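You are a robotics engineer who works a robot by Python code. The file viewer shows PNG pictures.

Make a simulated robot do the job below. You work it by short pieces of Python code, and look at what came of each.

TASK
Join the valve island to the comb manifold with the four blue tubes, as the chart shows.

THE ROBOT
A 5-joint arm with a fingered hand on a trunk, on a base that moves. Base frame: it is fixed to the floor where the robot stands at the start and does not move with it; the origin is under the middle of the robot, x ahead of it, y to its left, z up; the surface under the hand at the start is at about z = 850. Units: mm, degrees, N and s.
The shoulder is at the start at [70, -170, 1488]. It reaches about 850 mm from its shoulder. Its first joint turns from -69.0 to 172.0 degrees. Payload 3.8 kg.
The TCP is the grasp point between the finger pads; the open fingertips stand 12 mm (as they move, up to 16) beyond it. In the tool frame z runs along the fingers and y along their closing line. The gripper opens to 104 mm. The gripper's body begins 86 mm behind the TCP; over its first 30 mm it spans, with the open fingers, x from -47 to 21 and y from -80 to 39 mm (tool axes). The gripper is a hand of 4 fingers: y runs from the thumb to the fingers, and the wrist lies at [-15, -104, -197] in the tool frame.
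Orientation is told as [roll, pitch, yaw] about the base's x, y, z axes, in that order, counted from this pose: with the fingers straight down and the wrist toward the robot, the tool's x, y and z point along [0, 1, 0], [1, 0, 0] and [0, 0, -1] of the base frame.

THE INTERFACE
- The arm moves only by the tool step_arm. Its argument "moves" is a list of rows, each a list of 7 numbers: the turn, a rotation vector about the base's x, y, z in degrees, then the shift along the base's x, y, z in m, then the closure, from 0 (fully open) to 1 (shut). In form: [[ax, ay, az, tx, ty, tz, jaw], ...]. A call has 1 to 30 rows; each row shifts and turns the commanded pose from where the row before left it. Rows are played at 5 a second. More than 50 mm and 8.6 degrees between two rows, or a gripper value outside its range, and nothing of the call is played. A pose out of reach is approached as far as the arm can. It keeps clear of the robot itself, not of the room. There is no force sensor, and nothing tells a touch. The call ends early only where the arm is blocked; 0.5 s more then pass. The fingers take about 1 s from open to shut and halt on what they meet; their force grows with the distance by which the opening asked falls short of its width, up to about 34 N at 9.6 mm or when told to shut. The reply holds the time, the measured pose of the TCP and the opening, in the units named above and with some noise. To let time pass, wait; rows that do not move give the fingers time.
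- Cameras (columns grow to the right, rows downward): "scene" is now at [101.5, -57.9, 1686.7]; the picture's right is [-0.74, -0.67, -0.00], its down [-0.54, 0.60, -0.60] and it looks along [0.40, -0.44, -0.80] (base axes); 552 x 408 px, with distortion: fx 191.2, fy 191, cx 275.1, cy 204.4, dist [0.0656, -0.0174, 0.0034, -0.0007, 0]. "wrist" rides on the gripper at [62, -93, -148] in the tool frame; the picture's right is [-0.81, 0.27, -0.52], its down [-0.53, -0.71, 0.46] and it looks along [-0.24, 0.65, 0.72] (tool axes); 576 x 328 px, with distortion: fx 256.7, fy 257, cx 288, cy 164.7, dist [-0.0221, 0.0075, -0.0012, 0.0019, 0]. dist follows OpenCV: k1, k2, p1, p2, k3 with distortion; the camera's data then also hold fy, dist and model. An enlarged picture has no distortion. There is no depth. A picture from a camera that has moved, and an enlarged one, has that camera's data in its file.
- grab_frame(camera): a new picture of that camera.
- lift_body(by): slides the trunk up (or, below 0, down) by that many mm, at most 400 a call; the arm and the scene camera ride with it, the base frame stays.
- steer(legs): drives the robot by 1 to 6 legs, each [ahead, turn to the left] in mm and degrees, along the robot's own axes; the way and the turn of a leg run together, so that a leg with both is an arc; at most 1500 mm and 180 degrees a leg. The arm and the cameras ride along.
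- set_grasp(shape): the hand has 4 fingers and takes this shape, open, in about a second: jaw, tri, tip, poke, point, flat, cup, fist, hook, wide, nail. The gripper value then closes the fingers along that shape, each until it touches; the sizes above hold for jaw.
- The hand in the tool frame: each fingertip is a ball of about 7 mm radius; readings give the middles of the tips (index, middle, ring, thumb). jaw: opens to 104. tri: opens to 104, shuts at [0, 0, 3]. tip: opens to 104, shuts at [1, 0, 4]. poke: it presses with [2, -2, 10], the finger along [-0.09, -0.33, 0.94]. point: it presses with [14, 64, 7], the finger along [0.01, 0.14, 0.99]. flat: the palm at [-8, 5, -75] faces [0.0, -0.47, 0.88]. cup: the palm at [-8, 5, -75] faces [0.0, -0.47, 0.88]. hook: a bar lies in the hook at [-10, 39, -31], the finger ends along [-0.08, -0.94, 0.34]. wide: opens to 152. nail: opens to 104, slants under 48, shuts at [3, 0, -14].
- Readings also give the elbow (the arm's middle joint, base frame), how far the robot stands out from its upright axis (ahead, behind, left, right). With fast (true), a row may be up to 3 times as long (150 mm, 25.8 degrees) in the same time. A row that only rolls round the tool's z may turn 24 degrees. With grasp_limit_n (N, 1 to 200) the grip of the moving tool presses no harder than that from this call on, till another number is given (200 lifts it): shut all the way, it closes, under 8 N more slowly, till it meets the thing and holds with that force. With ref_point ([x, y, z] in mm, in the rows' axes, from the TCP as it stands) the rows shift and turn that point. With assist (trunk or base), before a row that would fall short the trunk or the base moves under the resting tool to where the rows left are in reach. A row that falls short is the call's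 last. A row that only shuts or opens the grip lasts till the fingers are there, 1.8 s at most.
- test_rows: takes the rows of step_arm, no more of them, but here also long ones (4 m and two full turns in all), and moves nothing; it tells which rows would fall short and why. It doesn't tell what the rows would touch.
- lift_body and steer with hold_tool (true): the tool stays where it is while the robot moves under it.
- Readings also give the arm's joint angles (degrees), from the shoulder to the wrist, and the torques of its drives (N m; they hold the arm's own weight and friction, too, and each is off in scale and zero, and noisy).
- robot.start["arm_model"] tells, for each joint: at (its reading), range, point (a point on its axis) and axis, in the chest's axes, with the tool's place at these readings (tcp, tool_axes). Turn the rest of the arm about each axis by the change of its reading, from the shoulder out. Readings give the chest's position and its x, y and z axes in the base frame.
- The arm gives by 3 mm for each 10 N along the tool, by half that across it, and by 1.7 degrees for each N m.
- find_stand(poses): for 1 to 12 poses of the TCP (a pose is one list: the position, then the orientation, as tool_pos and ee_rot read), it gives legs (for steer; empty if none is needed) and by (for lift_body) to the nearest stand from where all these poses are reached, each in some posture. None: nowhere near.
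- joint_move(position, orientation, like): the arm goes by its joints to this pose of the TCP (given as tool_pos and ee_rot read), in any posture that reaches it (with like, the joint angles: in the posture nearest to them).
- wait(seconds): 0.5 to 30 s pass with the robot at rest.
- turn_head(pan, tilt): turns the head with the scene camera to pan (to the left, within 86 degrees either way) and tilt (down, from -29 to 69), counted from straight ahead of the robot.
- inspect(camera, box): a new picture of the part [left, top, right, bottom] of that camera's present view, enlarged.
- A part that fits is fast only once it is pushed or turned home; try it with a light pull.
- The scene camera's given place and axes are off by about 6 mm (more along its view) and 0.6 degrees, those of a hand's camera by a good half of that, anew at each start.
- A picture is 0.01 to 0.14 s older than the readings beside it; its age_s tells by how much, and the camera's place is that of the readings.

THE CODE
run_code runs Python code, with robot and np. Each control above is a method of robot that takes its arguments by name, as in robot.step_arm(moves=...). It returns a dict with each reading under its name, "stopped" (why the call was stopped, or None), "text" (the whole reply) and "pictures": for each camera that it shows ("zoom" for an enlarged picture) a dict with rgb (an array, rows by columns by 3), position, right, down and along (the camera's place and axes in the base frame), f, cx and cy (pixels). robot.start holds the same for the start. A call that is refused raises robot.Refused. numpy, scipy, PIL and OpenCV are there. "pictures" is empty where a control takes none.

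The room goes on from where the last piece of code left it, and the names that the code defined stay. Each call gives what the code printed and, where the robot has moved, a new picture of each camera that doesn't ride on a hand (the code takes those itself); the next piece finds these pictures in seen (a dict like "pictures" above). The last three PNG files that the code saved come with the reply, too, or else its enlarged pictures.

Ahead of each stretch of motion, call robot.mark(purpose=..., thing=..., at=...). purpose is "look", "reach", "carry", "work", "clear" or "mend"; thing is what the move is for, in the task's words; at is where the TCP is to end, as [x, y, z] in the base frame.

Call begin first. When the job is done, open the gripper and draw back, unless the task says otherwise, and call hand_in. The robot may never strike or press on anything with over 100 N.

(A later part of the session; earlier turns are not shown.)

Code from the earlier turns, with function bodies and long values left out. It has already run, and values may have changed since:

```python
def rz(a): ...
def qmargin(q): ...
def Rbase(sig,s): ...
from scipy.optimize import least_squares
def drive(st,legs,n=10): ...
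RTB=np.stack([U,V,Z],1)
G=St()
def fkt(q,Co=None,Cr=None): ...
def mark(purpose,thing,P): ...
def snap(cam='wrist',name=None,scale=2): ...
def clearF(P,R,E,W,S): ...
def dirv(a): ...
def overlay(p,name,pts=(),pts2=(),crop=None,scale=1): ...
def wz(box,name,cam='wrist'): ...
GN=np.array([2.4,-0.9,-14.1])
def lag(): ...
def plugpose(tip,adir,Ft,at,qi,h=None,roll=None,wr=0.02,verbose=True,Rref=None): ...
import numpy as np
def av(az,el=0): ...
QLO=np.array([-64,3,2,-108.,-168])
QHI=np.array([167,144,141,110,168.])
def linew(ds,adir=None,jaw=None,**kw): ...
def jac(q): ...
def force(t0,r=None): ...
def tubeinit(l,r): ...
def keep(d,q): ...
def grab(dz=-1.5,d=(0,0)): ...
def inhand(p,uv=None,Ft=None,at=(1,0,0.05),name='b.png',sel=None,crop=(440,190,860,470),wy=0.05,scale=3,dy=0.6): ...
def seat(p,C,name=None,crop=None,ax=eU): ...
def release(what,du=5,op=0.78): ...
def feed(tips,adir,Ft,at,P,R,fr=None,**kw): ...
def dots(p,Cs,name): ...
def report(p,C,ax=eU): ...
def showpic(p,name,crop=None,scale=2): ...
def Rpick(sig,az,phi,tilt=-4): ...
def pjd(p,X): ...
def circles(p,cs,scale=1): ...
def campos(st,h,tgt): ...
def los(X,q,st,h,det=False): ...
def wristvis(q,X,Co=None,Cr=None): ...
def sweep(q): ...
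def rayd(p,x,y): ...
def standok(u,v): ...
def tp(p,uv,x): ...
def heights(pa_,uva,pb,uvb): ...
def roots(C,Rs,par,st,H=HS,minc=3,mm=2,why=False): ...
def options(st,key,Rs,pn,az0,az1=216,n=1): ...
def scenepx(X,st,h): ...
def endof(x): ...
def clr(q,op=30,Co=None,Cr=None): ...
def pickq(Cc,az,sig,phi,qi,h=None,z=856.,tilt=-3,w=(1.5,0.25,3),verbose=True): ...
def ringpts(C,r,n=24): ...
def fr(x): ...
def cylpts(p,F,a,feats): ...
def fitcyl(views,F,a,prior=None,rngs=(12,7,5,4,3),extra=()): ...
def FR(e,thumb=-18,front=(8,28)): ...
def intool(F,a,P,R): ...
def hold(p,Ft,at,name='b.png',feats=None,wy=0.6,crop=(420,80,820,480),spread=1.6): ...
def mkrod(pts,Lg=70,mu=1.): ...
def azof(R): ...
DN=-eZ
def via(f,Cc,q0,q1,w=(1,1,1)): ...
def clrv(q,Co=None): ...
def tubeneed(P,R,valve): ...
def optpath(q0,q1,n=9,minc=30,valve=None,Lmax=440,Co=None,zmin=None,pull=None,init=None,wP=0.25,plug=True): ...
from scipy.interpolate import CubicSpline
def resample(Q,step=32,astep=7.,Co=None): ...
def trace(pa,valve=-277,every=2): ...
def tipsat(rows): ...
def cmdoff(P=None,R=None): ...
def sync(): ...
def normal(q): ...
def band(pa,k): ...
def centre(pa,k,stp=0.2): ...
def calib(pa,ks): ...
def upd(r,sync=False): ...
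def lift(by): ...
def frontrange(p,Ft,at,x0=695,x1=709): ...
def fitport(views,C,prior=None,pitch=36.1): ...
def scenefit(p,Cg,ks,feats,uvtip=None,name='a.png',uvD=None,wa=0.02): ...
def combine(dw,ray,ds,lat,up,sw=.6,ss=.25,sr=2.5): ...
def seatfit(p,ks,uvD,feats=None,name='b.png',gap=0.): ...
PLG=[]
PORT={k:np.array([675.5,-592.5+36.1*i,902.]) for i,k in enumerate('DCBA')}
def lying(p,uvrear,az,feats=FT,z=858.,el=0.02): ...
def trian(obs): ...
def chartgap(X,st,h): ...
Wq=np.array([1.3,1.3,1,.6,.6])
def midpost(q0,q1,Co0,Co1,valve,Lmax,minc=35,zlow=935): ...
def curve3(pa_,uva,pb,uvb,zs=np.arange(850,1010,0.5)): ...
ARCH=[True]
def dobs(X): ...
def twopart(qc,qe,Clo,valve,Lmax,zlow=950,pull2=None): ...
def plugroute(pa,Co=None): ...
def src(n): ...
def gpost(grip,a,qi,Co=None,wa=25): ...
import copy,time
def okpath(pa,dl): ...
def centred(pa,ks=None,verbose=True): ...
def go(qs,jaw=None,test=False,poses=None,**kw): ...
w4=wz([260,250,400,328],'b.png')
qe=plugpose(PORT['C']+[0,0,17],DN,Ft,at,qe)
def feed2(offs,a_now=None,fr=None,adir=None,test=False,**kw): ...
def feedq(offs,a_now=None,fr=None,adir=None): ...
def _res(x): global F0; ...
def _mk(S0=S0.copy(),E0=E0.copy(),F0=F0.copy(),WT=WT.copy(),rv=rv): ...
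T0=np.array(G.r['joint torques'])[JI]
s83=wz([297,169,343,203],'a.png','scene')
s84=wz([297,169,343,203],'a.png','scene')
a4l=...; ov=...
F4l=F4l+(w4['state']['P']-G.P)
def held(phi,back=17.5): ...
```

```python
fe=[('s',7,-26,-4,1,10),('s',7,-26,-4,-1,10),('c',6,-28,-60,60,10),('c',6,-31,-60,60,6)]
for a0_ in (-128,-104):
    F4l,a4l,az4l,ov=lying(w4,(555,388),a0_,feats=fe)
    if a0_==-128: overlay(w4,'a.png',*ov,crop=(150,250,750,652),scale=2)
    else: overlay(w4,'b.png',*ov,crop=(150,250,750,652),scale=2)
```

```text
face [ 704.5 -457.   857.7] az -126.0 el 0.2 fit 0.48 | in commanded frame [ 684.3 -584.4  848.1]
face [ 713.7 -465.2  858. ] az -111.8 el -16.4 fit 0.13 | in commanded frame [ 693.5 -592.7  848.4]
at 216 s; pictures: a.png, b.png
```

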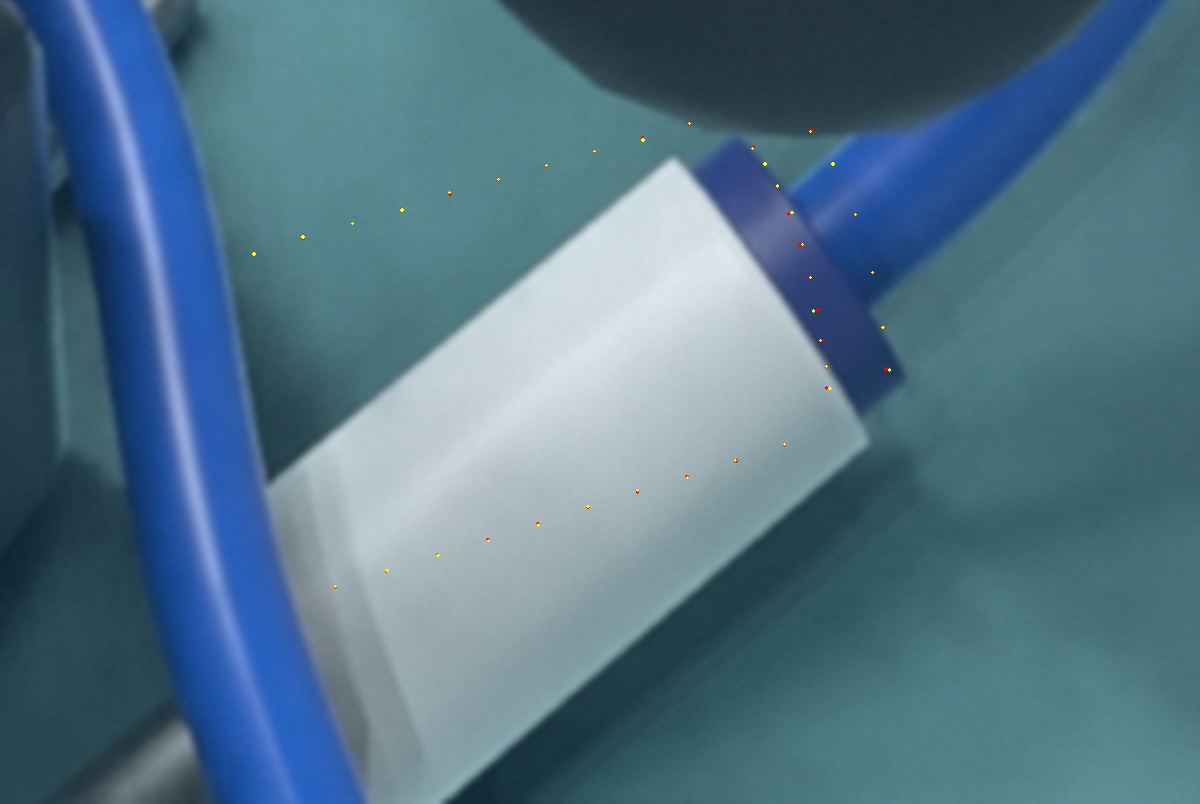

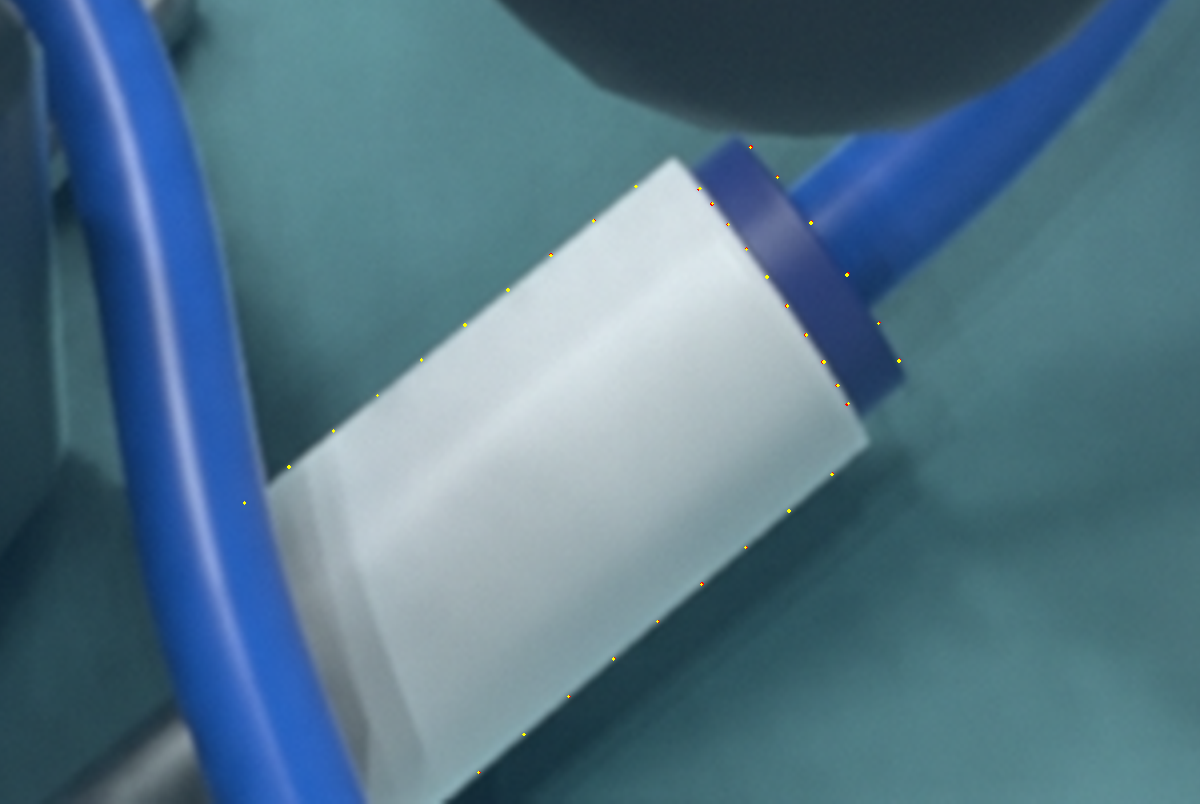

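```python
F4l=np.array([713.7,-465.2,858.]); a4l=av(-111.8,-16.4); Cc4=F4l-a4l*17.5; print(Cc4)
def picktab(Cc,az,sig,qi,hs,phis,z):
    for h in hs:
        for phi in phis:
            print(h,phi,end=' '); q=pickq(Cc,az,sig,phi,qi,h=h,z=z,w=(1.5,0.25,1.5))
picktab(Cc4,-111.8,-1,np.array([30,36,32,-100,107.]),(1280,1310,1340,1370,1400),(0,10),Cc4[2]-1)
```

```text
[ 719.93 -449.61  862.94]
1280 0 q [  43.    42.    27.2 -108.    91.8] miss 0.01 tilt,phi,yaw [ 3.1 24.3  2. ] clear [-8.5  3.   0. ]
1280 10 q [  43.    42.    27.2 -108.    91.6] miss 0.01 tilt,phi,yaw [ 3.2 24.4  1.9] clear [-8.5  3.   0. ]
1310 0 q [  27.6   40.    48.  -107.5  105.4] miss 0.0 tilt,phi,yaw [-3.9 10.7  0. ] clear [-3.3  3.   0. ]
1310 10 q [  29.4   40.    45.1 -107.2  103.6] miss 0.0 tilt,phi,yaw [-3.2 12.6  0. ] clear [-4.5  3.   0. ]
1340 0 q [  23.4   38.6   49.8 -101.4  111.8] miss 0.0 tilt,phi,yaw [-3.7  4.6  0. ] clear [ 8.9 28.   6. ]
1340 10 q [  26.9   38.6   44.4 -101.1  108.3] miss 0.0 tilt,phi,yaw [-2.8  8.3 -0. ] clear [6.8 4.  0. ]
1370 0 q [ 20.   37.3  50.  -94.2 117.5] miss 0.0 tilt,phi,yaw [-2.3 -1.  -0. ] clear [ 8.6 18.   6. ]
1370 10 q [ 23.9  37.2  44.1 -94.2 113.4] miss 0.0 tilt,phi,yaw [-1.9  3.2 -0. ] clear [7.8 4.  0. ]
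1400 0 q [ 20.7  35.8  43.8 -86.4 119.1] miss 0.0 tilt,phi,yaw [-0.1 -2.6 -0.1] clear [ 8.6 18.   6. ]
1400 10 q [ 22.8  35.8  40.8 -86.3 117.1] miss 0.0 tilt,phi,yaw [ 0.  -0.6 -0.2] clear [ 8.9 28.   6. ]
at 216 s; pictures: none, as the robot has not moved
```

```python
import contextlib,io
class Stand:
    def __init__(s,st,h=None): s.st=st; s.h=h
    def __enter__(s): s.sv=(G.Co.copy(),G.Cr.copy()); G.Co=np.array([s.st[0],s.st[1],G.Co[2] if s.h is None else s.h]); G.Cr=rz(s.st[2])
    def __exit__(s,*a): G.Co,G.Cr=s.sv
def angs(R,az,sig):
    Rb=Rbase(sig,dirv(az)); y=Rb.T@R[:,1]; a=R.T@dirv(az); return np.array([np.degrees(np.arcsin(y[2])),np.degrees(np.arctan2(a[2],sig*a[0])),np.degrees(np.arctan2(-y[0],y[1]))])
def seath(key,phi,st,azw=205):
    Fh,ah=held(phi); q=np.array([-38,76,55,80,130.]); h=1250.
    for it in range(4):
        q=plugpose(PORT[key]+[0,0,-13.5],DN,Fh,ah,q,h=h,verbose=False); Co=np.r_[G.Co[:2],h]; az=azof(fkt(q,Co)[1])
        if it<3: h=h+(az-azw)/0.21
    P,R,E,W,S=fkt(q,Co); dd=clearF(P,R,E,W,S)
    return h,az,q,chartgap(PORT[key],st,h),dd[:12].min()
F2l=np.array([861.8,-556.1,857.5]); az2l=-31.5; Cc2=F2l-dirv(az2l)*17
def pickbest(Cc,az,qi,phi,st,hs):
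    best=None
    for h in hs:
        q=pickq(Cc,az,-1,phi,qi,h=h,z=Cc[2]-1,w=(1.5,0.6,2),verbose=False); Co=np.r_[G.Co[:2],h]; P,R,E,W,S=fkt(q,Co); an=angs(R,az,-1); dd=clearF(P,R,E,W,S)
        c=np.linalg.norm((an-[-3,phi,0])*[1.5,.6,2])+max(0,5-qmargin(q))+max(0,25-dd[:12].min())*.2
        if best is None or c<best[0]: best=(c,h,q,an,dd[:12].min(),dd[12:].min())
    return best
t0=time.time()
for st in [(352,-1036,116.2),(400,-1036,116),(400,-1036,124),(450,-1036,116),(450,-1036,124),(450,-1036,132),(500,-1036,116),(500,-1036,124),(500,-1036,132),(450,-1080,116),(450,-1080,124)]:
    with Stand(st):
        b=seath('B',20,st); a_=seath('A',15,st); k4=pickbest(Cc4,-111.8,np.array([30,36,32,-100,107.]),10,st,range(1290,1420,20)); k2=pickbest(Cc2,az2l,np.array([-14,52,62,-47,54.]),20,st,range(1290,1489,20))
    print(st,'B h%.0f gap %.0f arm %.0f | A h%.0f gap %.0f arm %.0f'%(b[0],b[3],b[4],a_[0],a_[3],a_[4]),'| t4 h',k4[1],k4[2].round(0),k4[3].round(0),round(k4[4]),round(k4[5]),'| t2 h',k2[1],k2[3].round(0),round(k2[4]),round(k2[5]))
print(time.time()-t0)
```

```text
(352, -1036, 116.2) B h1178 gap 6 arm 35 | A h1108 gap -3 arm 33 | t4 h 1330 [  28.   39.   44. -103.  107.] [-3. 10. -0.] 7 7 | t2 h 1450 [-3. 19.  0.] 62 1
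(400, -1036, 116) B h1199 gap 24 arm 35 | A h1135 gap 16 arm 32 | t4 h 1350 [  26.   35.   49. -104.  112.] [-1.  8.  0.] 35 8 | t2 h 1410 [-3. 21. -0.] 58 1
(400, -1036, 124) B h1250 gap 30 arm 35 | A h1197 gap 13 arm 32 | t4 h 1410 [ 32.  37.  19. -85. 113.] [-3. 10. -0.] 16 7 | t2 h 1430 [-4. 21. -0.] 58 1
(450, -1036, 116) B h1207 gap 64 arm 24 | A h1147 gap 47 arm 29 | t4 h 1370 [  27.   30.   49. -104.  115.] [3. 9. 0.] 52 10 | t2 h 1390 [-3. 20.  0.] 61 1
(450, -1036, 124) B h1266 gap 65 arm 35 | A h1218 gap 56 arm 32 | t4 h 1410 [ 29.  33.  30. -93. 117.] [-3. 10.  0.] 36 7 | t2 h 1410 [-4. 21. -0.] 57 1
(450, -1036, 132) B h1307 gap 63 arm 35 | A h1263 gap 55 arm 32 | t4 h 1410 [ 38.  39.   2. -81. 114.] [-5. 14. -0.] 11 5 | t2 h 1450 [-2. 20.  0.] 61 1
(500, -1036, 116) B h1203 gap 102 arm -26 | A h1143 gap 95 arm -21 | t4 h 1390 [  31.   25.   44. -102.  116.] [ 6. 11.  1.] 67 8 | t2 h 1350 [-3. 20. -0.] 21 1
(500, -1036, 124) B h1269 gap 98 arm 7 | A h1224 gap 94 arm 14 | t4 h 1390 [  26.   31.   43. -104.  120.] [-3. 10.  0.] 45 7 | t2 h 1390 [-3. 20. -0.] 31 1
(500, -1036, 132) B h1318 gap 93 arm 35 | A h1279 gap 90 arm 32 | t4 h 1410 [ 41.  36.   2. -84. 115.] [-4. 17.  0.] 30 6 | t2 h 1430 [-3. 20.  0.] 54 1
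(450, -1080, 116) B h1149 gap 86 arm 30 | A h1069 gap 96 arm 33 | t4 h 1330 [  33.   32.   47. -103.  113.] [6. 5. 0.] 51 8 | t2 h 1390 [-3. 20.  0.] 59 1
(450, -1080, 124) B h1222 gap 55 arm 35 | A h1161 gap 51 arm 32 | t4 h 1330 [  32.   38.   39. -104.  113.] [-3.  9. -0.] 36 7 | t2 h 1430 [-3. 20. -0.] 59 1
5.836222171783447
at 216 s; pictures: none, as the robot has not moved
```

```python
last=None
for l in G.log:
    x=l.get('robot x, y, heading')
    if x is not None and (last is None or np.abs(np.array(x)-last).max()>3):
        t_=RTB.T@np.array([x[0],x[1],0]); print(round(l['time']),t_[:2].round(0),round(x[2]+23.2,1),l.get('stands out')); last=np.array(x)
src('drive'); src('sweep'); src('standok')
st0=robot.start['pictures']['scene']; print(st0['position'],st0['along'])
from PIL import Image
Image.fromarray(st0['rgb']).resize((1104,816)).save('a.png')
```

```text
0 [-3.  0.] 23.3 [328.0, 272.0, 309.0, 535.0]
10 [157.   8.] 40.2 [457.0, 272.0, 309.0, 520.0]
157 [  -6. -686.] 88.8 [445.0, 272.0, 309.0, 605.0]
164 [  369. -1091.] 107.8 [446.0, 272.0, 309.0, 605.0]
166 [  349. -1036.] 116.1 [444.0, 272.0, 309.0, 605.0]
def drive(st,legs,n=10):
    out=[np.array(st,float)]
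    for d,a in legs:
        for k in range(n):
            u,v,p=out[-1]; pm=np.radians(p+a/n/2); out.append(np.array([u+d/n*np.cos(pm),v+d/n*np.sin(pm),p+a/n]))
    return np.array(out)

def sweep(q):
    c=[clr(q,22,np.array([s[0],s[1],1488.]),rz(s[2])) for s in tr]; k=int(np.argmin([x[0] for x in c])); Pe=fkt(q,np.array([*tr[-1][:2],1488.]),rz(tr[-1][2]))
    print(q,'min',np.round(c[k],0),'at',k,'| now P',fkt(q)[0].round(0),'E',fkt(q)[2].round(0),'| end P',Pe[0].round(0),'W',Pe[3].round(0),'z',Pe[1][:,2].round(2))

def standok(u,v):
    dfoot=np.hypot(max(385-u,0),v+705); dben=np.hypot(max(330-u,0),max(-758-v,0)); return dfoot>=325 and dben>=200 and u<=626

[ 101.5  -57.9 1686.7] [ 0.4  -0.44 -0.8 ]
at 216 s; pictures: a.png
```

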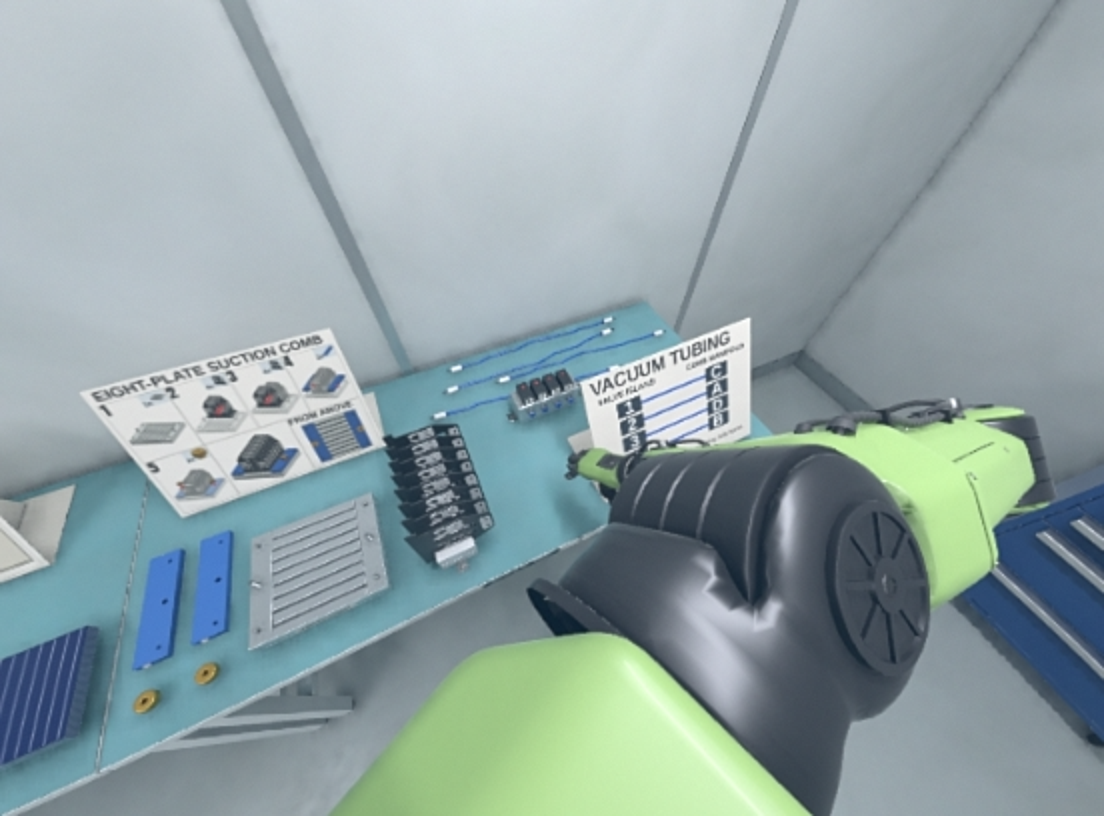

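```python
import cv2
def floorpt(p,x,y,z=0.):
    K=np.array([[p['f'],0,p['cx']],[0,p.get('fy',p['f']),p['cy']],[0,0,1]]); n=cv2.undistortPoints(np.array([[[x,y]]],float),K,np.array(p['dist'],float))[0,0]
    d=np.array(p['along'])+n[0]*np.array(p['right'])+n[1]*np.array(p['down']); o_=np.array(p['position']); return RTB.T@(o_+d*(z-o_[2])/d[2])
for nm,(x,y) in dict(corner=(795,365),wallfloor=(850,410),cab_far=(950,602),cab_near=(1096,742)).items(): print(nm,floorpt(st0,x/2,y/2).round(0))
Image.fromarray(st0['rgb'][150:408,380:552]).resize((172*4,258*4),Image.BICUBIC).save('a.png')
print(len(G.pics))
```

```text
corner [  949. -1976.    -0.]
wallfloor [  586. -1984.     0.]
cab_far [ -223. -1550.     0.]
cab_near [ -690. -1584.     0.]
32
at 216 s; pictures: a.png
```

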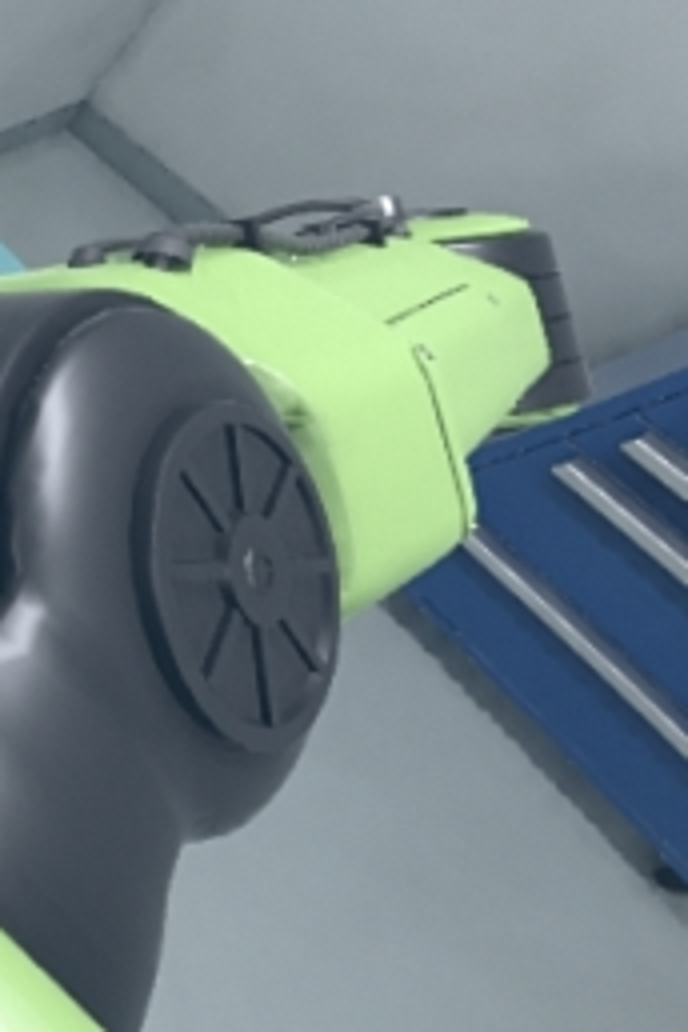

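```python
def evalstand(st):
    with Stand(st):
        b=seath('B',20,st); a_=seath('A',15,st); k4=pickbest(Cc4,-111.8,np.array([30,36,32,-100,107.]),10,st,range(1230,1420,15)); k2=pickbest(Cc2,az2l,np.array([-14,52,62,-47,54.]),20,st,range(1290,1489,20))
    print(np.round(st).tolist(),'B h%.0f az %.0f q3 %.0f gap %.0f arm %.0f | A h%.0f az %.0f q3 %.0f gap %.0f arm %.0f'%(b[0],b[1],b[2][2],b[3],b[4],a_[0],a_[1],a_[2][2],a_[3],a_[4]),'| t4 h',k4[1],k4[2].round(0),k4[3].round(0),round(k4[4]),round(k4[5]),'| t2 h',k2[1],k2[3].round(0),round(k2[4]))
for d_,al in [(50,0),(50,8),(90,0),(90,8),(90,16),(130,4),(130,12),(130,20)]:
    evalstand(drive((351,-1036,116.2),[(-d_,al)])[-1])
```

```text
[373.0, -1081.0, 116.0] B h1124 az 205 q3 55 gap 53 arm 36 | A h1038 az 202 q3 51 gap 58 arm 34 | t4 h 1305 [  32.   39.   46. -101.  109.] [ 1.  3. -0.] 22 10 | t2 h 1430 [-3. 21.  0.] 57
[376.0, -1079.0, 124.0] B h1188 az 205 q3 42 gap 30 arm 36 | A h1116 az 204 q3 37 gap 24 arm 33 | t4 h 1335 [ 35.  43.  25. -92. 108.] [-3.  9. -0.] -6 7 | t2 h 1470 [-3. 20.  0.] 62
[391.0, -1117.0, 116.0] B h1066 az 203 q3 56 gap 94 arm 36 | A h964 az 198 q3 53 gap 112 arm 36 | t4 h 1260 [  36.   39.   50. -103.  109.] [ 5. -1. -1.] 35 9 | t2 h 1430 [-3. 20. -0.] 61
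[396.0, -1114.0, 124.0] B h1152 az 205 q3 44 gap 64 arm 36 | A h1070 az 203 q3 40 gap 66 arm 33 | t4 h 1275 [  37.   45.   36. -102.  108.] [-2.  6. -0.] 10 8 | t2 h 1470 [-3. 19. -0.] 64
[401.0, -1110.0, 132.0] B h1200 az 205 q3 30 gap 46 arm 36 | A h1123 az 204 q3 24 gap 43 arm 33 | t4 h 1305 [ 42.  49.  11. -89. 106.] [-3. 10. -0.] -8 7 | t2 h 1470 [-4. 22. -0.] 54
[412.0, -1151.0, 120.0] B h1055 az 202 q3 52 gap 116 arm 36 | A h951 az 196 q3 49 gap 135 arm 37 | t4 h 1230 [  39.   42.   48. -103.  111.] [ 5. -4. -1.] 32 9 | t2 h 1430 [-3. 20. -0.] 61
[420.0, -1146.0, 128.0] B h1143 az 204 q3 40 gap 86 arm 36 | A h1057 az 202 q3 35 gap 92 arm 34 | t4 h 1245 [  40.   48.   34. -102.  108.] [-1.  3. -0.] 17 8 | t2 h 1470 [-3. 19. -0.] 64
[427.0, -1140.0, 136.0] B h1190 az 205 q3 25 gap 69 arm 36 | A h1107 az 203 q3 18 gap 71 arm 33 | t4 h 1245 [ 45.  54.  15. -97. 103.] [-3. 10.  0.] -22 7 | t2 h 1470 [-4. 23. -0.] 51
at 216 s; pictures: none, as the robot has not moved
```

```python
for st in [(440,-1040,122),(455,-1040,124),(455,-1040,127),(470,-1040,127),(470,-1055,127),(455,-1055,124)]: evalstand(st)
with Stand((455,-1042,125)):
    for h in (1330,1350,1370,1390,1410):
        for phi in (10,):
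            print('t4',h,end=' '); q=pickq(Cc4,-111.8,-1,phi,np.array([30,36,32,-100,107.]),h=h,z=Cc4[2]-1,w=(1.5,.6,1.5))
            P,R,E,W,S=fkt(q,np.r_[G.Co[:2],h]); dd=clearF(P,R,E,W,S); print('      ',[(i,int(dd[i].argmin()),int(dd[i].min())) for i in range(len(dd)) if dd[i].min()<35])
    for h in (1350,1370,1390,1410,1430):
        print('t2',h,end=' '); q=pickq(Cc2,az2l,-1,20,np.array([-14,52,62,-47,54.]),h=h,z=856.2,w=(1.5,.3,1.5))
        P,R,E,W,S=fkt(q,np.r_[G.Co[:2],h]); dd=clearF(P,R,E,W,S); print('      ',[(i,int(dd[i].argmin()),int(dd[i].min())) for i in range(len(dd)) if dd[i].min()<35 and dd[i].argmin()!=4])
```

```text
[440, -1040, 122] B h1248 az 205 q3 63 gap 58 arm 35 | A h1196 az 205 q3 59 gap 45 arm 32 | t4 h 1380 [  28.   34.   38. -100.  115.] [-3. 10. -0.] 39 7 | t2 h 1410 [-4. 21. -0.] 57
[455, -1040, 124] B h1263 az 205 q3 63 gap 68 arm 35 | A h1215 az 205 q3 59 gap 58 arm 32 | t4 h 1410 [ 29.  33.  30. -93. 118.] [-2.  9.  0.] 38 7 | t2 h 1410 [-4. 21. -0.] 57
[455, -1040, 127] B h1281 az 205 q3 58 gap 67 arm 35 | A h1235 az 205 q3 54 gap 59 arm 32 | t4 h 1410 [ 34.  35.  17. -89. 115.] [-3. 13.  0.] 27 6 | t2 h 1430 [-3. 20.  0.] 60
[470, -1040, 127] B h1284 az 205 q3 62 gap 77 arm 35 | A h1239 az 205 q3 57 gap 70 arm 32 | t4 h 1410 [ 33.  34.  21. -91. 116.] [-4. 13.  0.] 33 6 | t2 h 1430 [-2. 20.  0.] 62
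[470, -1055, 127] B h1271 az 205 q3 61 gap 74 arm 35 | A h1223 az 205 q3 56 gap 66 arm 32 | t4 h 1395 [ 33.  35.  24. -93. 116.] [-3. 11.  0.] 35 7 | t2 h 1430 [-3. 20.  0.] 60
[455, -1055, 124] B h1250 az 205 q3 62 gap 65 arm 35 | A h1197 az 205 q3 58 gap 53 arm 32 | t4 h 1380 [ 30.  35.  34. -98. 116.] [-3. 10.  0.] 40 7 | t2 h 1430 [-3. 19.  0.] 62
t4 1330 q [  38.5   38.1   24.4 -108.   104. ] miss 0.01 tilt,phi,yaw [-3.9 24.3  0.9] clear [-2.5 23.   5. ]
       [(4, 0, 27), (13, 5, 31), (16, 6, 27), (17, 6, 31), (18, 6, 18), (19, 6, 30), (20, 4, 5), (21, 4, 13), (22, 6, 17), (23, 5, -2), (25, 4, 26), (26, 6, 33)]
t4 1350 q [  32.3   36.7   32.3 -106.8  109.5] miss 0.0 tilt,phi,yaw [-5.7 18.3 -0.1] clear [ 7.5 23.   5. ]
       [(4, 0, 32), (14, 7, 28), (16, 6, 24), (17, 6, 28), (18, 6, 15), (19, 6, 26), (20, 4, 4), (21, 4, 14), (22, 6, 14), (23, 5, 7), (25, 4, 29), (26, 6, 30)]
t4 1370 q [  31.8   35.8   30.2 -102.   111.9] miss 0.0 tilt,phi,yaw [-5.  15.7 -0. ] clear [ 8.9 28.   6. ]
       [(4, 0, 33), (14, 7, 26), (15, 6, 34), (16, 6, 24), (17, 6, 27), (18, 6, 15), (19, 6, 25), (20, 4, 5), (21, 4, 14), (22, 6, 13), (23, 5, 13), (25, 4, 28), (26, 6, 29)]
t4 1390 q [ 30.9  34.8  28.5 -97.1 114.6] miss 0.0 tilt,phi,yaw [-4.  12.9  0. ] clear [ 8.9 28.   6. ]
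       [(14, 7, 23), (15, 6, 33), (16, 6, 23), (17, 6, 26), (18, 6, 14), (19, 6, 23), (20, 4, 6), (21, 4, 13), (22, 6, 12), (23, 5, 19), (25, 4, 28), (26, 6, 29)]
t4 1410 q [ 29.9  33.9  27.  -91.9 117.3] miss 0.0 tilt,phi,yaw [-2.9  9.7 -0. ] clear [ 8.9 28.   6. ]
       [(7, 0, 34), (14, 7, 20), (15, 6, 32), (16, 6, 22), (17, 6, 26), (18, 6, 13), (19, 6, 21), (20, 4, 6), (21, 4, 13), (22, 6, 12), (23, 5, 26), (25, 4, 28), (26, 6, 28)]
t2 1350 q [-30.8  53.   91.2 -84.1  72.8] miss 0.0 tilt,phi,yaw [-4.2 39.  -0.3] clear [-14.9  23.    7. ]
       [(10, 7, 32), (11, 7, 5), (23, 7, -14), (24, 7, 33)]
t2 1370 q [-31.6  52.   88.9 -77.6  76.2] miss 0.0 tilt,phi,yaw [-4.2 34.1 -0.3] clear [-10.3  23.    7. ]
       [(11, 7, 18), (23, 7, -10)]
t2 1390 q [-32.6  51.1  86.3 -70.2  79.9] miss 0.0 tilt,phi,yaw [-4.  28.7 -0.3] clear [-0.3 23.   7. ]
       [(11, 7, 33), (23, 7, 0)]
t2 1410 q [-33.1  50.   83.  -62.   83.4] miss 0.0 tilt,phi,yaw [-3.5 23.  -0.1] clear [ 3.6 23.   7. ]
       [(23, 7, 3)]
t2 1430 q [-32.2  48.3  78.7 -54.9  84.6] miss 0.0 tilt,phi,yaw [-2.6 18.6  0.1] clear [10.1 23.   7. ]
       [(23, 7, 10)]
at 216 s; pictures: none, as the robot has not moved
```

```python
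S_0=np.array([350.,-1036.6,116.1]); S_1=np.array([455,-1044,124.])
def _c(x): 
    e=drive(S_0,x.reshape(-1,2),4)[-1]-S_1
    return np.r_[e*[3,3,15],np.sqrt(np.hypot(x[0::2]/120,x[1::2]/25)+1e-6)*3]
res=[]
for x0_ in ([-55,40,-120,0,90,-32],[-100,45,-60,-37,90,0],[-30,60,-80,0,30,-52],[-150,35,-100,-40,200,13]):
    s_=least_squares(_c,np.array(x0_,float)); res.append(s_.x); print(s_.x.round(0),round(s_.cost,1),drive(S_0,s_.x.reshape(-1,2))[-1].round(1), drive(S_0,s_.x.reshape(-1,2))[:,1].max().round(0))
```

```text
[ 114.   31. -174.   15.  -29.  -38.] 21.0 [  455. -1044.   124.] -952.0
[ 114.   31. -174.   15.  -29.  -38.] 21.0 [  455. -1044.   124.] -952.0
[ 114.   31. -174.   15.  -29.  -38.] 21.0 [  455. -1044.   124.] -952.0
[ 114.   31. -174.   15.  -29.  -38.] 21.0 [  455. -1044.   124.] -952.0
at 216 s; pictures: none, as the robot has not moved
```

```python
def _c(x): 
    t_=drive(S_0,x.reshape(-1,2),4); e=t_[-1]-S_1
    return np.r_[e*[3,3,15],np.sqrt(np.hypot(x[0::2]/120,x[1::2]/25)+1e-6)*3,np.maximum(t_[:,1]+1036.6,0)*2]
res=[]
for x0_ in ([-55,40,-120,0,90,-32],[-100,45,-60,-37,90,0],[-30,60,-80,0,30,-52],[-150,35,-100,-40,200,13],[-20,45,-130,-10,100,-45]):
    s_=least_squares(_c,np.array(x0_,float)); res.append(s_.x); t_=drive(S_0,s_.x.reshape(-1,2)); print(s_.x.round(0),round(s_.cost,1),t_[-1].round(1),t_[:,1].max().round(0),t_[:,2].min().round(0),t_[:,2].max().round(0))
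```

```text
[   0.   49. -174.   -8.   79.  -33.] 22.1 [  455. -1044.   124.] -1037.0 116.0 165.0
[   0.   49. -174.   -8.   78.  -33.] 22.1 [  455. -1044.   124.] -1037.0 116.0 165.0
[   0.   49. -174.   -8.   78.  -33.] 22.1 [  455. -1044.   124.] -1037.0 116.0 165.0
[   0.   49. -174.   -8.   79.  -33.] 22.1 [  455. -1044.   124.] -1037.0 116.0 165.0
[   0.   49. -174.   -8.   78.  -33.] 22.1 [  455. -1044.   124.] -1037.0 116.0 165.0
at 216 s; pictures: none, as the robot has not moved
```

```python
def _c(x):
    legs=[(-30,x[0]),(-x[1],0),(x[2],S_1[2]-S_0[2]-x[0])]; return (drive(S_0,legs,6)[-1]-S_1)[:2].tolist()+[(x[0]-56)*.5]
x=least_squares(_c,[50,150,80.]).x; LEGS=[(-30,round(x[0],1)),(-round(x[1]),0),(round(x[2]),round(S_1[2]-S_0[2]-x[0],1))]; print(LEGS)
TRK=drive(S_0,LEGS,6); print(TRK[::3].round(0))
hT=1390.
with Stand(S_1,hT):
    qpre4=pickq(Cc4,-111.8,-1,13,np.array([31,35,28,-97,115.]),z=Cc4[2]+45,w=(1.5,.6,1.5))
qr=feedq([np.r_[dirv(azof(G.R)+180)[:2]*34,10]])[0]; print(qr)
def sweepc(q,h=hT):
    out=[]
    for s in TRK[::2]:
        P,R,E,W,S=fkt(q,np.array([s[0],s[1],h]),rz(s[2])); out.append(clearF(P,R,E,W,S).min(0))
    return np.array(out)
def _f(q):
    P,R,E,W,S=fkt(q); c=clearF(P,R,E,W,S).min(0)
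    return np.r_[(q-qr)*Wq,(q-qpre4)*Wq,np.maximum(55-sweepc(q),0).ravel()*3,np.maximum(55-c,0)*3]
print(Wq)
for q_i in ((qr+qpre4)/2,qr*.7+qpre4*.3):
    s_=least_squares(_f,q_i,bounds=(QLO+2,QHI-2)); qt=s_.x; P,R,E,W,S=fkt(qt); print(qt.round(0),round(s_.cost),P.round(0),W.round(0),E.round(0),sweepc(qt).min(0).round(0),clearF(P,R,E,W,S).min(0).round(0))
```

```text
[(-30, np.float64(56.0)), (-126, 0), (52, np.float64(-48.1))]
[[  350. -1037.   116.]
 [  360. -1048.   144.]
 [  373. -1054.   172.]
 [  436. -1062.   172.]
 [  498. -1071.   172.]
 [  474. -1062.   148.]
 [  455. -1044.   124.]]
q [  32.7   36.4   34.2 -108.   108.9] miss 0.0 tilt,phi,yaw [-4.8 18.2 -0.1] clear [17.8 28.   6. ]
[-38.04  76.14  49.21  85.28 129.49]
[1.3 1.3 1.  0.6 0.6]
[-10.  61.  47.   5. 109.] 70701 [ 841. -343.  814.] [ 838. -536.  927.] [ 740. -767. 1063.] [-28.  66. 147.  42. 119.  37. 161. 137.  81.] [ 94. 172. 368.  52. -13. 101.  75.  79. 178.]
[  5.  66.  49.  -6. 121.] 6573 [ 842. -245.  967.] [ 814. -458. 1029.] [ 733. -723. 1095.] [ 55. 216. 157.  56. 267. 183. 279. 224. 171.] [ 78. 155. 294.  55. 106.  90. 141.  92. 175.]
at 216 s; pictures: none, as the robot has not moved
```

```python
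Pr_=fkt(qr)[0]; Ce=np.r_[S_1[:2],hT]; Re_=rz(S_1[2]); Pp_=fkt(qpre4,Ce,Re_)[0]
def _f(q):
    P,R,E,W,S=fkt(q); c=clearF(P,R,E,W,S).min(0)
    return np.r_[(q-qr)*Wq,(q-qpre4)*Wq,np.maximum(50-sweepc(q),0).ravel()*3,np.maximum(50-c,0)*3,(P-Pr_)*.25,(fkt(q,Ce,Re_)[0]-Pp_)*.25]
for q_i in ([-20,75,60,40,125],[0,70,70,0,120],[10,60,70,-40,120],[20,50,70,-70,115]):
    s_=least_squares(_f,np.array(q_i,float),bounds=(QLO+2,QHI-2)); qt=s_.x; P,R,E,W,S=fkt(qt); print(qt.round(0),round(s_.cost),P.round(0),W.round(0),E.round(0),'end',fkt(qt,Ce,Re_)[0].round(0),sweepc(qt).min(0).round(0),clearF(P,R,E,W,S).min(0).round(0))
```

```text
[-10.  74.  54.  55. 117.] 13137 [ 655. -354. 1012.] [ 835. -483. 1042.] [ 761. -743. 1132.] end [ 662. -328. 1173.] [ 47. 255. 280.  58. 304. 212. 274. 243. 193.] [100. 114. 298.  82. 143.  70. 123. 120. 117.]
[-11.  75.  59.  40. 121.] 13314 [ 663. -320. 1006.] [ 816. -476. 1052.] [ 762. -742. 1138.] end [ 665. -292. 1166.] [ 47. 249. 256.  78. 301. 206. 279. 252. 197.] [101.  96. 266. 101. 140.  55. 137. 124. 139.]
[ -3.  70.  65. -18. 124.] 14510 [ 789. -245.  985.] [ 768. -457. 1055.] [ 750. -735. 1115.] end [ 780. -202. 1145.] [ 47. 243. 185.  93. 284. 194. 294. 241. 192.] [ 91. 120. 269. 106. 124.  51. 141.  97. 158.]
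[ 10.  64.  73. -66. 122.] 15242 [ 826. -281.  978.] [ 695. -431. 1081.] [ 722. -715. 1086.] end [ 821. -233. 1138.] [ 46. 236. 199.  95. 284. 199. 296. 229. 196.] [ 71. 136. 292.  94. 124.  67. 149.  79. 107.]
at 216 s; pictures: none, as the robot has not moved
```

```python
qt=least_squares(_f,np.array([-20,75,60,40,125.]),bounds=(QLO+2,QHI-2)).x
back=dirv(azof(G.R)+180)
qrel=feedq([(0,0,-2.5)])[0]
qa=feedq([back*6+[0,0,-2],back*16+[0,0,1],back*28+[0,0,8]])
qv=gpost(np.array([728,-505,972.]),av(65,-75),(qa[-1]*.7+qt*.3),wa=5)
ARCH[0]=True
Qr=np.array([qa[-1],qv,qt]); print(Qr.round(0))
cs=CubicSpline([0,1.0,3.2],Qr,bc_type='natural'); Qd=cs(np.linspace(0,3.2,9))
par=resample(Qd,34,7.0)[1:]
for q in qa+par:
    P,R,E,W,S=fkt(q); print((P+R@GN).round(0),q.round(0),'az',round(azof(R)),'W',W.round(0),np.round(clr(q,18),0))
```

```text
[[-39.  76.  51.  85. 129.]
 [-34.  81.  43.  87. 122.]
 [-10.  74.  54.  55. 117.]]
[ 681. -556.  922.] [-41.  76.  55.  82. 127.] az 204 W [ 884. -577.  976.] [ 1. 27.  7.]
[ 690. -551.  925.] [-40.  76.  53.  83. 128.] az 203 W [ 893. -578.  979.] [ 7. 27.  7.]
[ 701. -546.  932.] [-39.  76.  51.  85. 129.] az 202 W [ 903. -577.  986.] [14. 11.  3.]
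[ 717. -528.  952.] [-37.  79.  47.  87. 125.] az 201 W [ 916. -561. 1015.] [ 1. 11.  3.]
[ 728. -507.  971.] [-35.  81.  44.  87. 122.] az 198 W [ 923. -547. 1041.] [-6. 11.  3.]
[ 727. -480.  984.] [-31.  81.  43.  83. 120.] az 192 W [ 919. -534. 1054.] [-2. 11.  3.]
[ 718. -451.  991.] [-26.  80.  45.  78. 119.] az 185 W [ 906. -523. 1054.] [11. 11.  3.]
[ 705. -423.  997.] [-21.  79.  47.  72. 118.] az 178 W [ 889. -512. 1050.] [28. 11.  3.]
[ 690. -396. 1004.] [-17.  77.  50.  65. 118.] az 172 W [ 869. -501. 1045.] [48. 11.  3.]
[ 677. -375. 1012.] [-13.  75.  52.  60. 117.] az 168 W [ 851. -491. 1043.] [66. 11.  3.]
[ 668. -363. 1018.] [-11.  74.  54.  57. 117.] az 165 W [ 839. -485. 1042.] [66. 20.  1.]
[ 666. -359. 1020.] [-10.  74.  54.  55. 117.] az 165 W [ 835. -483. 1042.] [66. 20.  1.]
at 216 s; pictures: none, as the robot has not moved
```

```python
TUBES=[np.array([(675.5,-556.4,930),(674,-555,958),(663,-543,980),(638,-510,988),(605,-450,965),(580,-380,925)]),
       np.array([(675.5,-592.5,930),(673,-591,955),(660,-583,975),(632,-560,978),(590,-510,945)])]
_dobs3=dobs
def dseg(X,pts):
    a=pts[:-1]; d=pts[1:]-a; Y=X[...,None,:]-a; t=np.clip((Y*d).sum(-1)/(d*d).sum(-1),0,1); return np.linalg.norm(Y-t[...,None]*d,axis=-1).min(-1)
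def dobs(X):
    d=_dobs3(X)
    for tb in TUBES: d[...,7]=np.minimum(d[...,7],dseg(X,tb)-4)
    return d
def cfree(q,op=18,Co=None):
    P,R,E,W,S=fkt(q,Co); d=clearF(P,R,E,W,S); d[20:22,4]+=25
    f=np.array([[3,op/2+7,-14],[2,-op/2-7,-14.],[3,op/2+2,-7],[2,-op/2-2,-7.]]); df=dobs(P+f@R.T)-np.array([8,8,4,4])[:,None]; df[:,4]+=25
    return np.minimum(d.min(0),df.min(0)),P,R
def optfree(q0,q1,n=8,minc=30,ramp=(12,12),init=None,wP=0.25,op=18,Co=None,pull=None):
    c0=[cfree(q,op,Co) for q in (q0,q1)]; ts=np.linspace(0,1,n+2)
    x0=np.array([q0+(q1-q0)*t for t in ts[1:-1]]) if init is None else np.array(init)
    def f(x):
        Q=np.vstack([q0,x.reshape(-1,5),q1]); r=[np.diff(Q,axis=0)*[1.3,1.3,1,.6,.6],np.diff(Q,2,axis=0)*1.5]; Ps=[]; pen=[]
        for k,q in enumerate(Q):
            c,P,R=c0[0] if k==0 else c0[1] if k==n+1 else cfree(q,op,Co); Ps.append(P+R@GN)
            lim=np.minimum(minc,np.minimum(c0[0][0]+k*ramp[0],c0[1][0]+(n+1-k)*ramp[1])); pen.append(np.r_[np.maximum(lim-c,0)*4,0 if pull is None else pull(ts[k],Ps[-1],R)])
        Ps=np.array(Ps); r+=[np.diff(Ps,axis=0)*wP,np.diff(Ps,2,axis=0)*wP*2,np.array(pen)]
        return np.concatenate([a.ravel() for a in r])
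    lo,hi=np.tile(QLO+2,n),np.tile(QHI-2,n); s=least_squares(f,np.clip(x0.ravel(),lo+.1,hi-.1),bounds=(lo,hi),max_nfev=25)
    return np.vstack([q0,s.x.reshape(-1,5),q1])
def trace2(pa,op=18,every=1):
    for q in list(pa[::every])+([pa[-1]] if (len(pa)-1)%every else []):
        c,P,R=cfree(q,op); print((P+R@GN).round(0),q.round(0),'az',round(azof(R)),'clear',c.round(0).astype(int).tolist())
qa=feedq([back*5+[0,0,-2],back*13+[0,0,0],back*21+[0,3,6]])
Qr=optfree(qa[-1],qt,n=7,minc=30,ramp=(6,20))
par=resample(Qr,34,7.0)[1:]; trace2(qa+par)
```

```text
[ 680. -556.  922.] [-41.  77.  56.  82. 127.] az 205 clear [123, 102, 475, 34, 46, 152, 15, -1, 92]
[ 688. -553.  924.] [-40.  76.  54.  83. 127.] az 203 clear [122, 100, 473, 27, 48, 150, 21, 1, 99]
[ 695. -546.  930.] [-39.  76.  52.  84. 129.] az 202 clear [121, 95, 468, 20, 54, 146, 31, 6, 106]
[ 689. -516.  941.] [-34.  77.  52.  81. 127.] az 198 clear [118, 70, 439, 28, 69, 119, 40, 16, 99]
[ 683. -487.  953.] [-30.  76.  52.  77. 125.] az 193 clear [115, 52, 411, 37, 85, 96, 52, 29, 94]
[ 678. -457.  966.] [-26.  76.  52.  73. 124.] az 187 clear [112, 46, 384, 45, 100, 79, 62, 46, 93]
[ 674. -429.  980.] [-21.  76.  53.  68. 122.] az 181 clear [109, 48, 358, 54, 115, 67, 73, 53, 97]
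[ 670. -400.  996.] [-17.  75.  53.  64. 120.] az 175 clear [105, 55, 333, 65, 130, 59, 88, 61, 103]
[ 667. -377. 1009.] [-13.  75.  54.  59. 119.] az 169 clear [102, 65, 313, 74, 141, 63, 106, 72, 109]
[ 666. -364. 1017.] [-11.  74.  54.  56. 118.] az 166 clear [100, 66, 302, 80, 148, 68, 119, 80, 115]
[ 666. -359. 1020.] [-10.  74.  54.  55. 117.] az 165 clear [100, 66, 298, 82, 150, 70, 123, 82, 117]
at 216 s; pictures: none, as the robot has not moved
```

```python
pa=[qrel,qrel]+qa+par
ps=centred(pa,ks=[0,2,4,6,8,10,len(pa)-1])
if ps is not None:
    ps[1]=ps[0]
    mark('clear','tube from valve 1, seated in port C',ps[-1][0])
    r=go(pa,poses=ps,jaw=[1,0.83]+[0.83]*(len(pa)-2))
    s85=wz([297,169,343,203],'a.png','scene'); p3=snap('wrist','b.png')
```

```text
band centres [ 0.05  0.1   0.15  0.15 -0.2   0.15  0.2 ] widths [1.4 1.2 1.2 1.3 1.2 1.2 1.2]
t 219.5 stopped None | TCP [ 655.5 -353.9 1011.8] cmd [ 655.1 -353.4 1012.1] rot err [-0.46 -0.43 -1.02] | open 17.9 
 q [-10.4  73.9  54.6  54.4 117.4] tq [ 6.86 21.09  0.8   0.21 -0.01] stand [  349.  -1035.4   116.1] h 1230.0 
 tips [[2.4, 15.9, -13.6], [-8.8, -3.7, -47.6], [-25.0, -7.6, -54.6], [1.9, -16.2, -15.7]]
at 219 s; pictures: scene, a.png, b.png
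```

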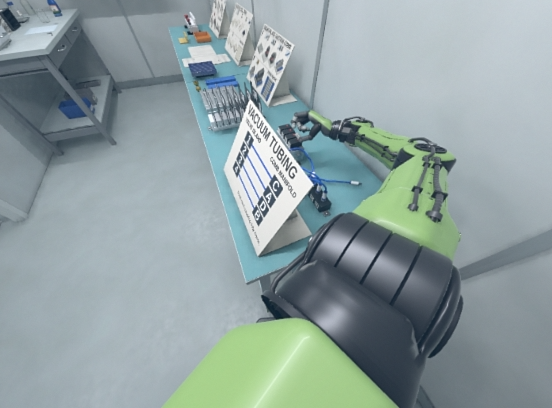

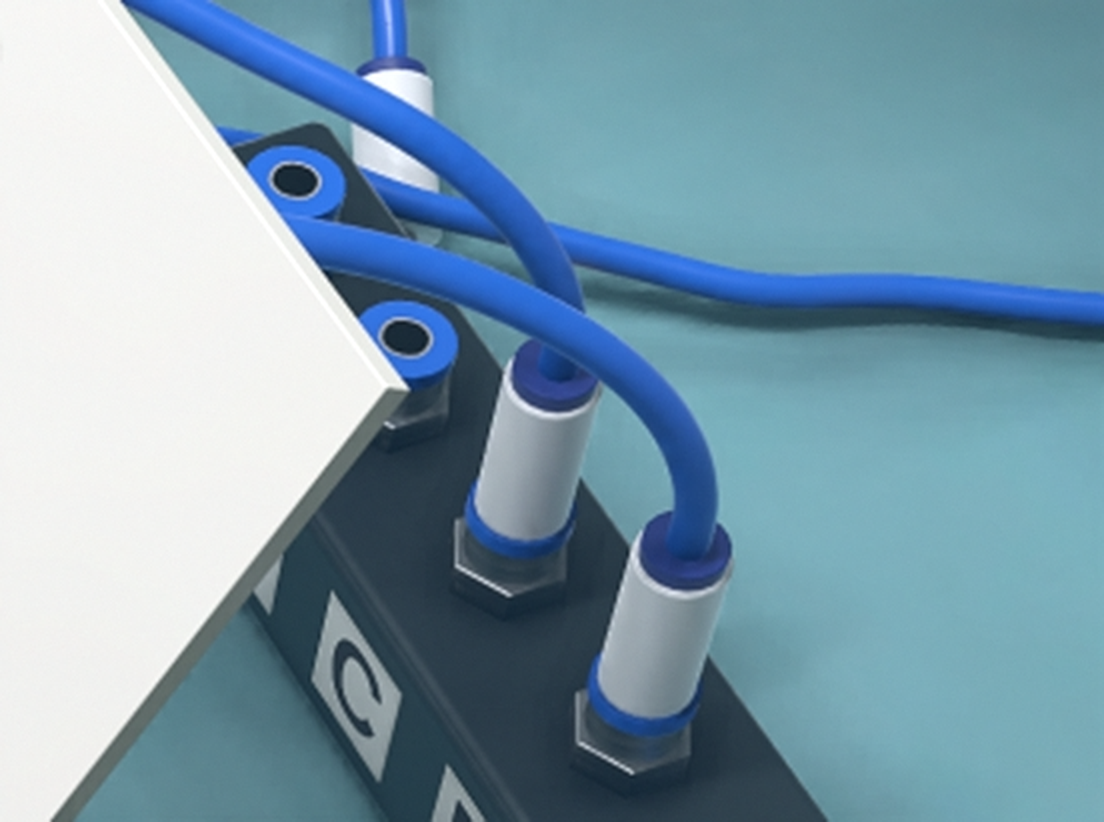

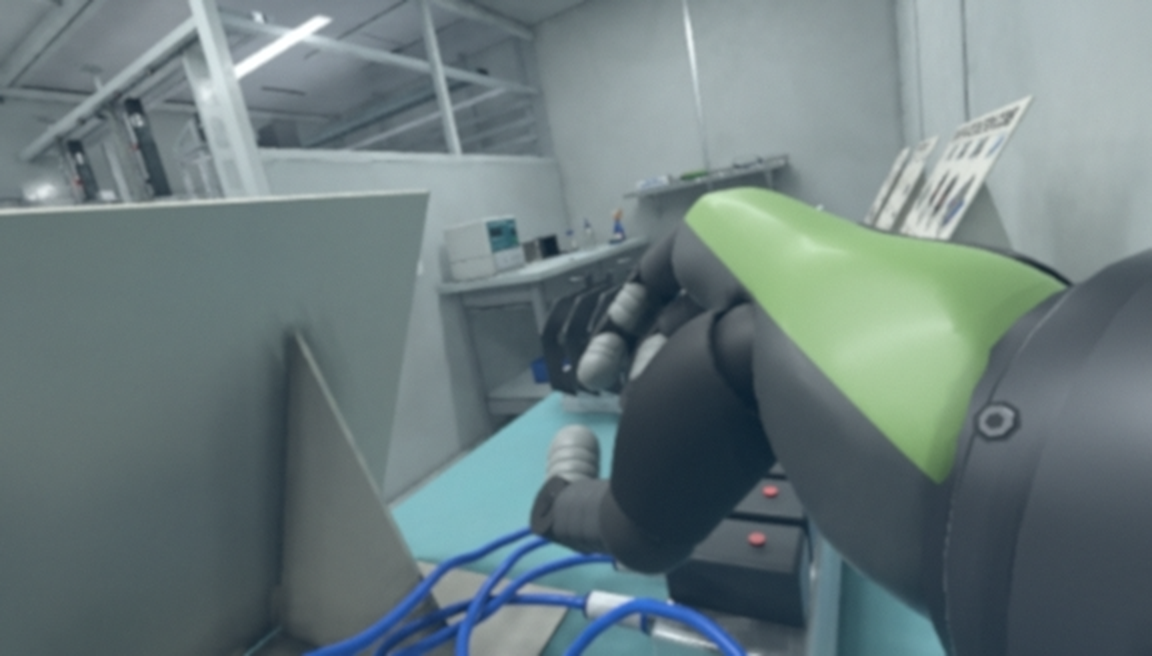

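```python
sLoA=wz([292,150,372,210],None,'scene')
print(sweepc(G.q).min(0).round(0))
mark('reach','free end of the tube from valve 4',G.P+[0,0,160])
r=lift(160)
sHiA=wz([280,175,360,235],'a.png','scene')
print([l for l in r['text'].split('\n') if 'stands' in l or 'heading' in l or 'trunk' in l])
```

```text
[ 46. 217. 278.  59. 302. 209. 272. 196. 192.]
trunk now 1387.8 was 1390.0
resync [-0.27 -0.9  -0.03]
t 221.9 stopped None | TCP [ 655.1 -354.  1170.5] cmd [ 654.8 -354.3 1172.1] rot err [-0.57 -0.35 -0.97] | open 17.9 
 q [-10.4  74.1  54.5  54.6 117.6] tq [ 7.12 22.    0.59  0.25  0.04] stand [  349.  -1036.3   116.1] h 1386.8 
 tips [[2.4, 15.9, -13.6], [-8.8, -3.7, -47.6], [-25.0, -7.6, -54.6], [1.9, -16.2, -15.7]]
['trunk travel left (down, up): [-843.0, 97.0]', 'robot x, y, heading: [-93.5, -1089.5, 92.9]', 'stands out: [505.0, 272.0, 309.0, 733.0]']
at 222 s; pictures: scene, a.png
```

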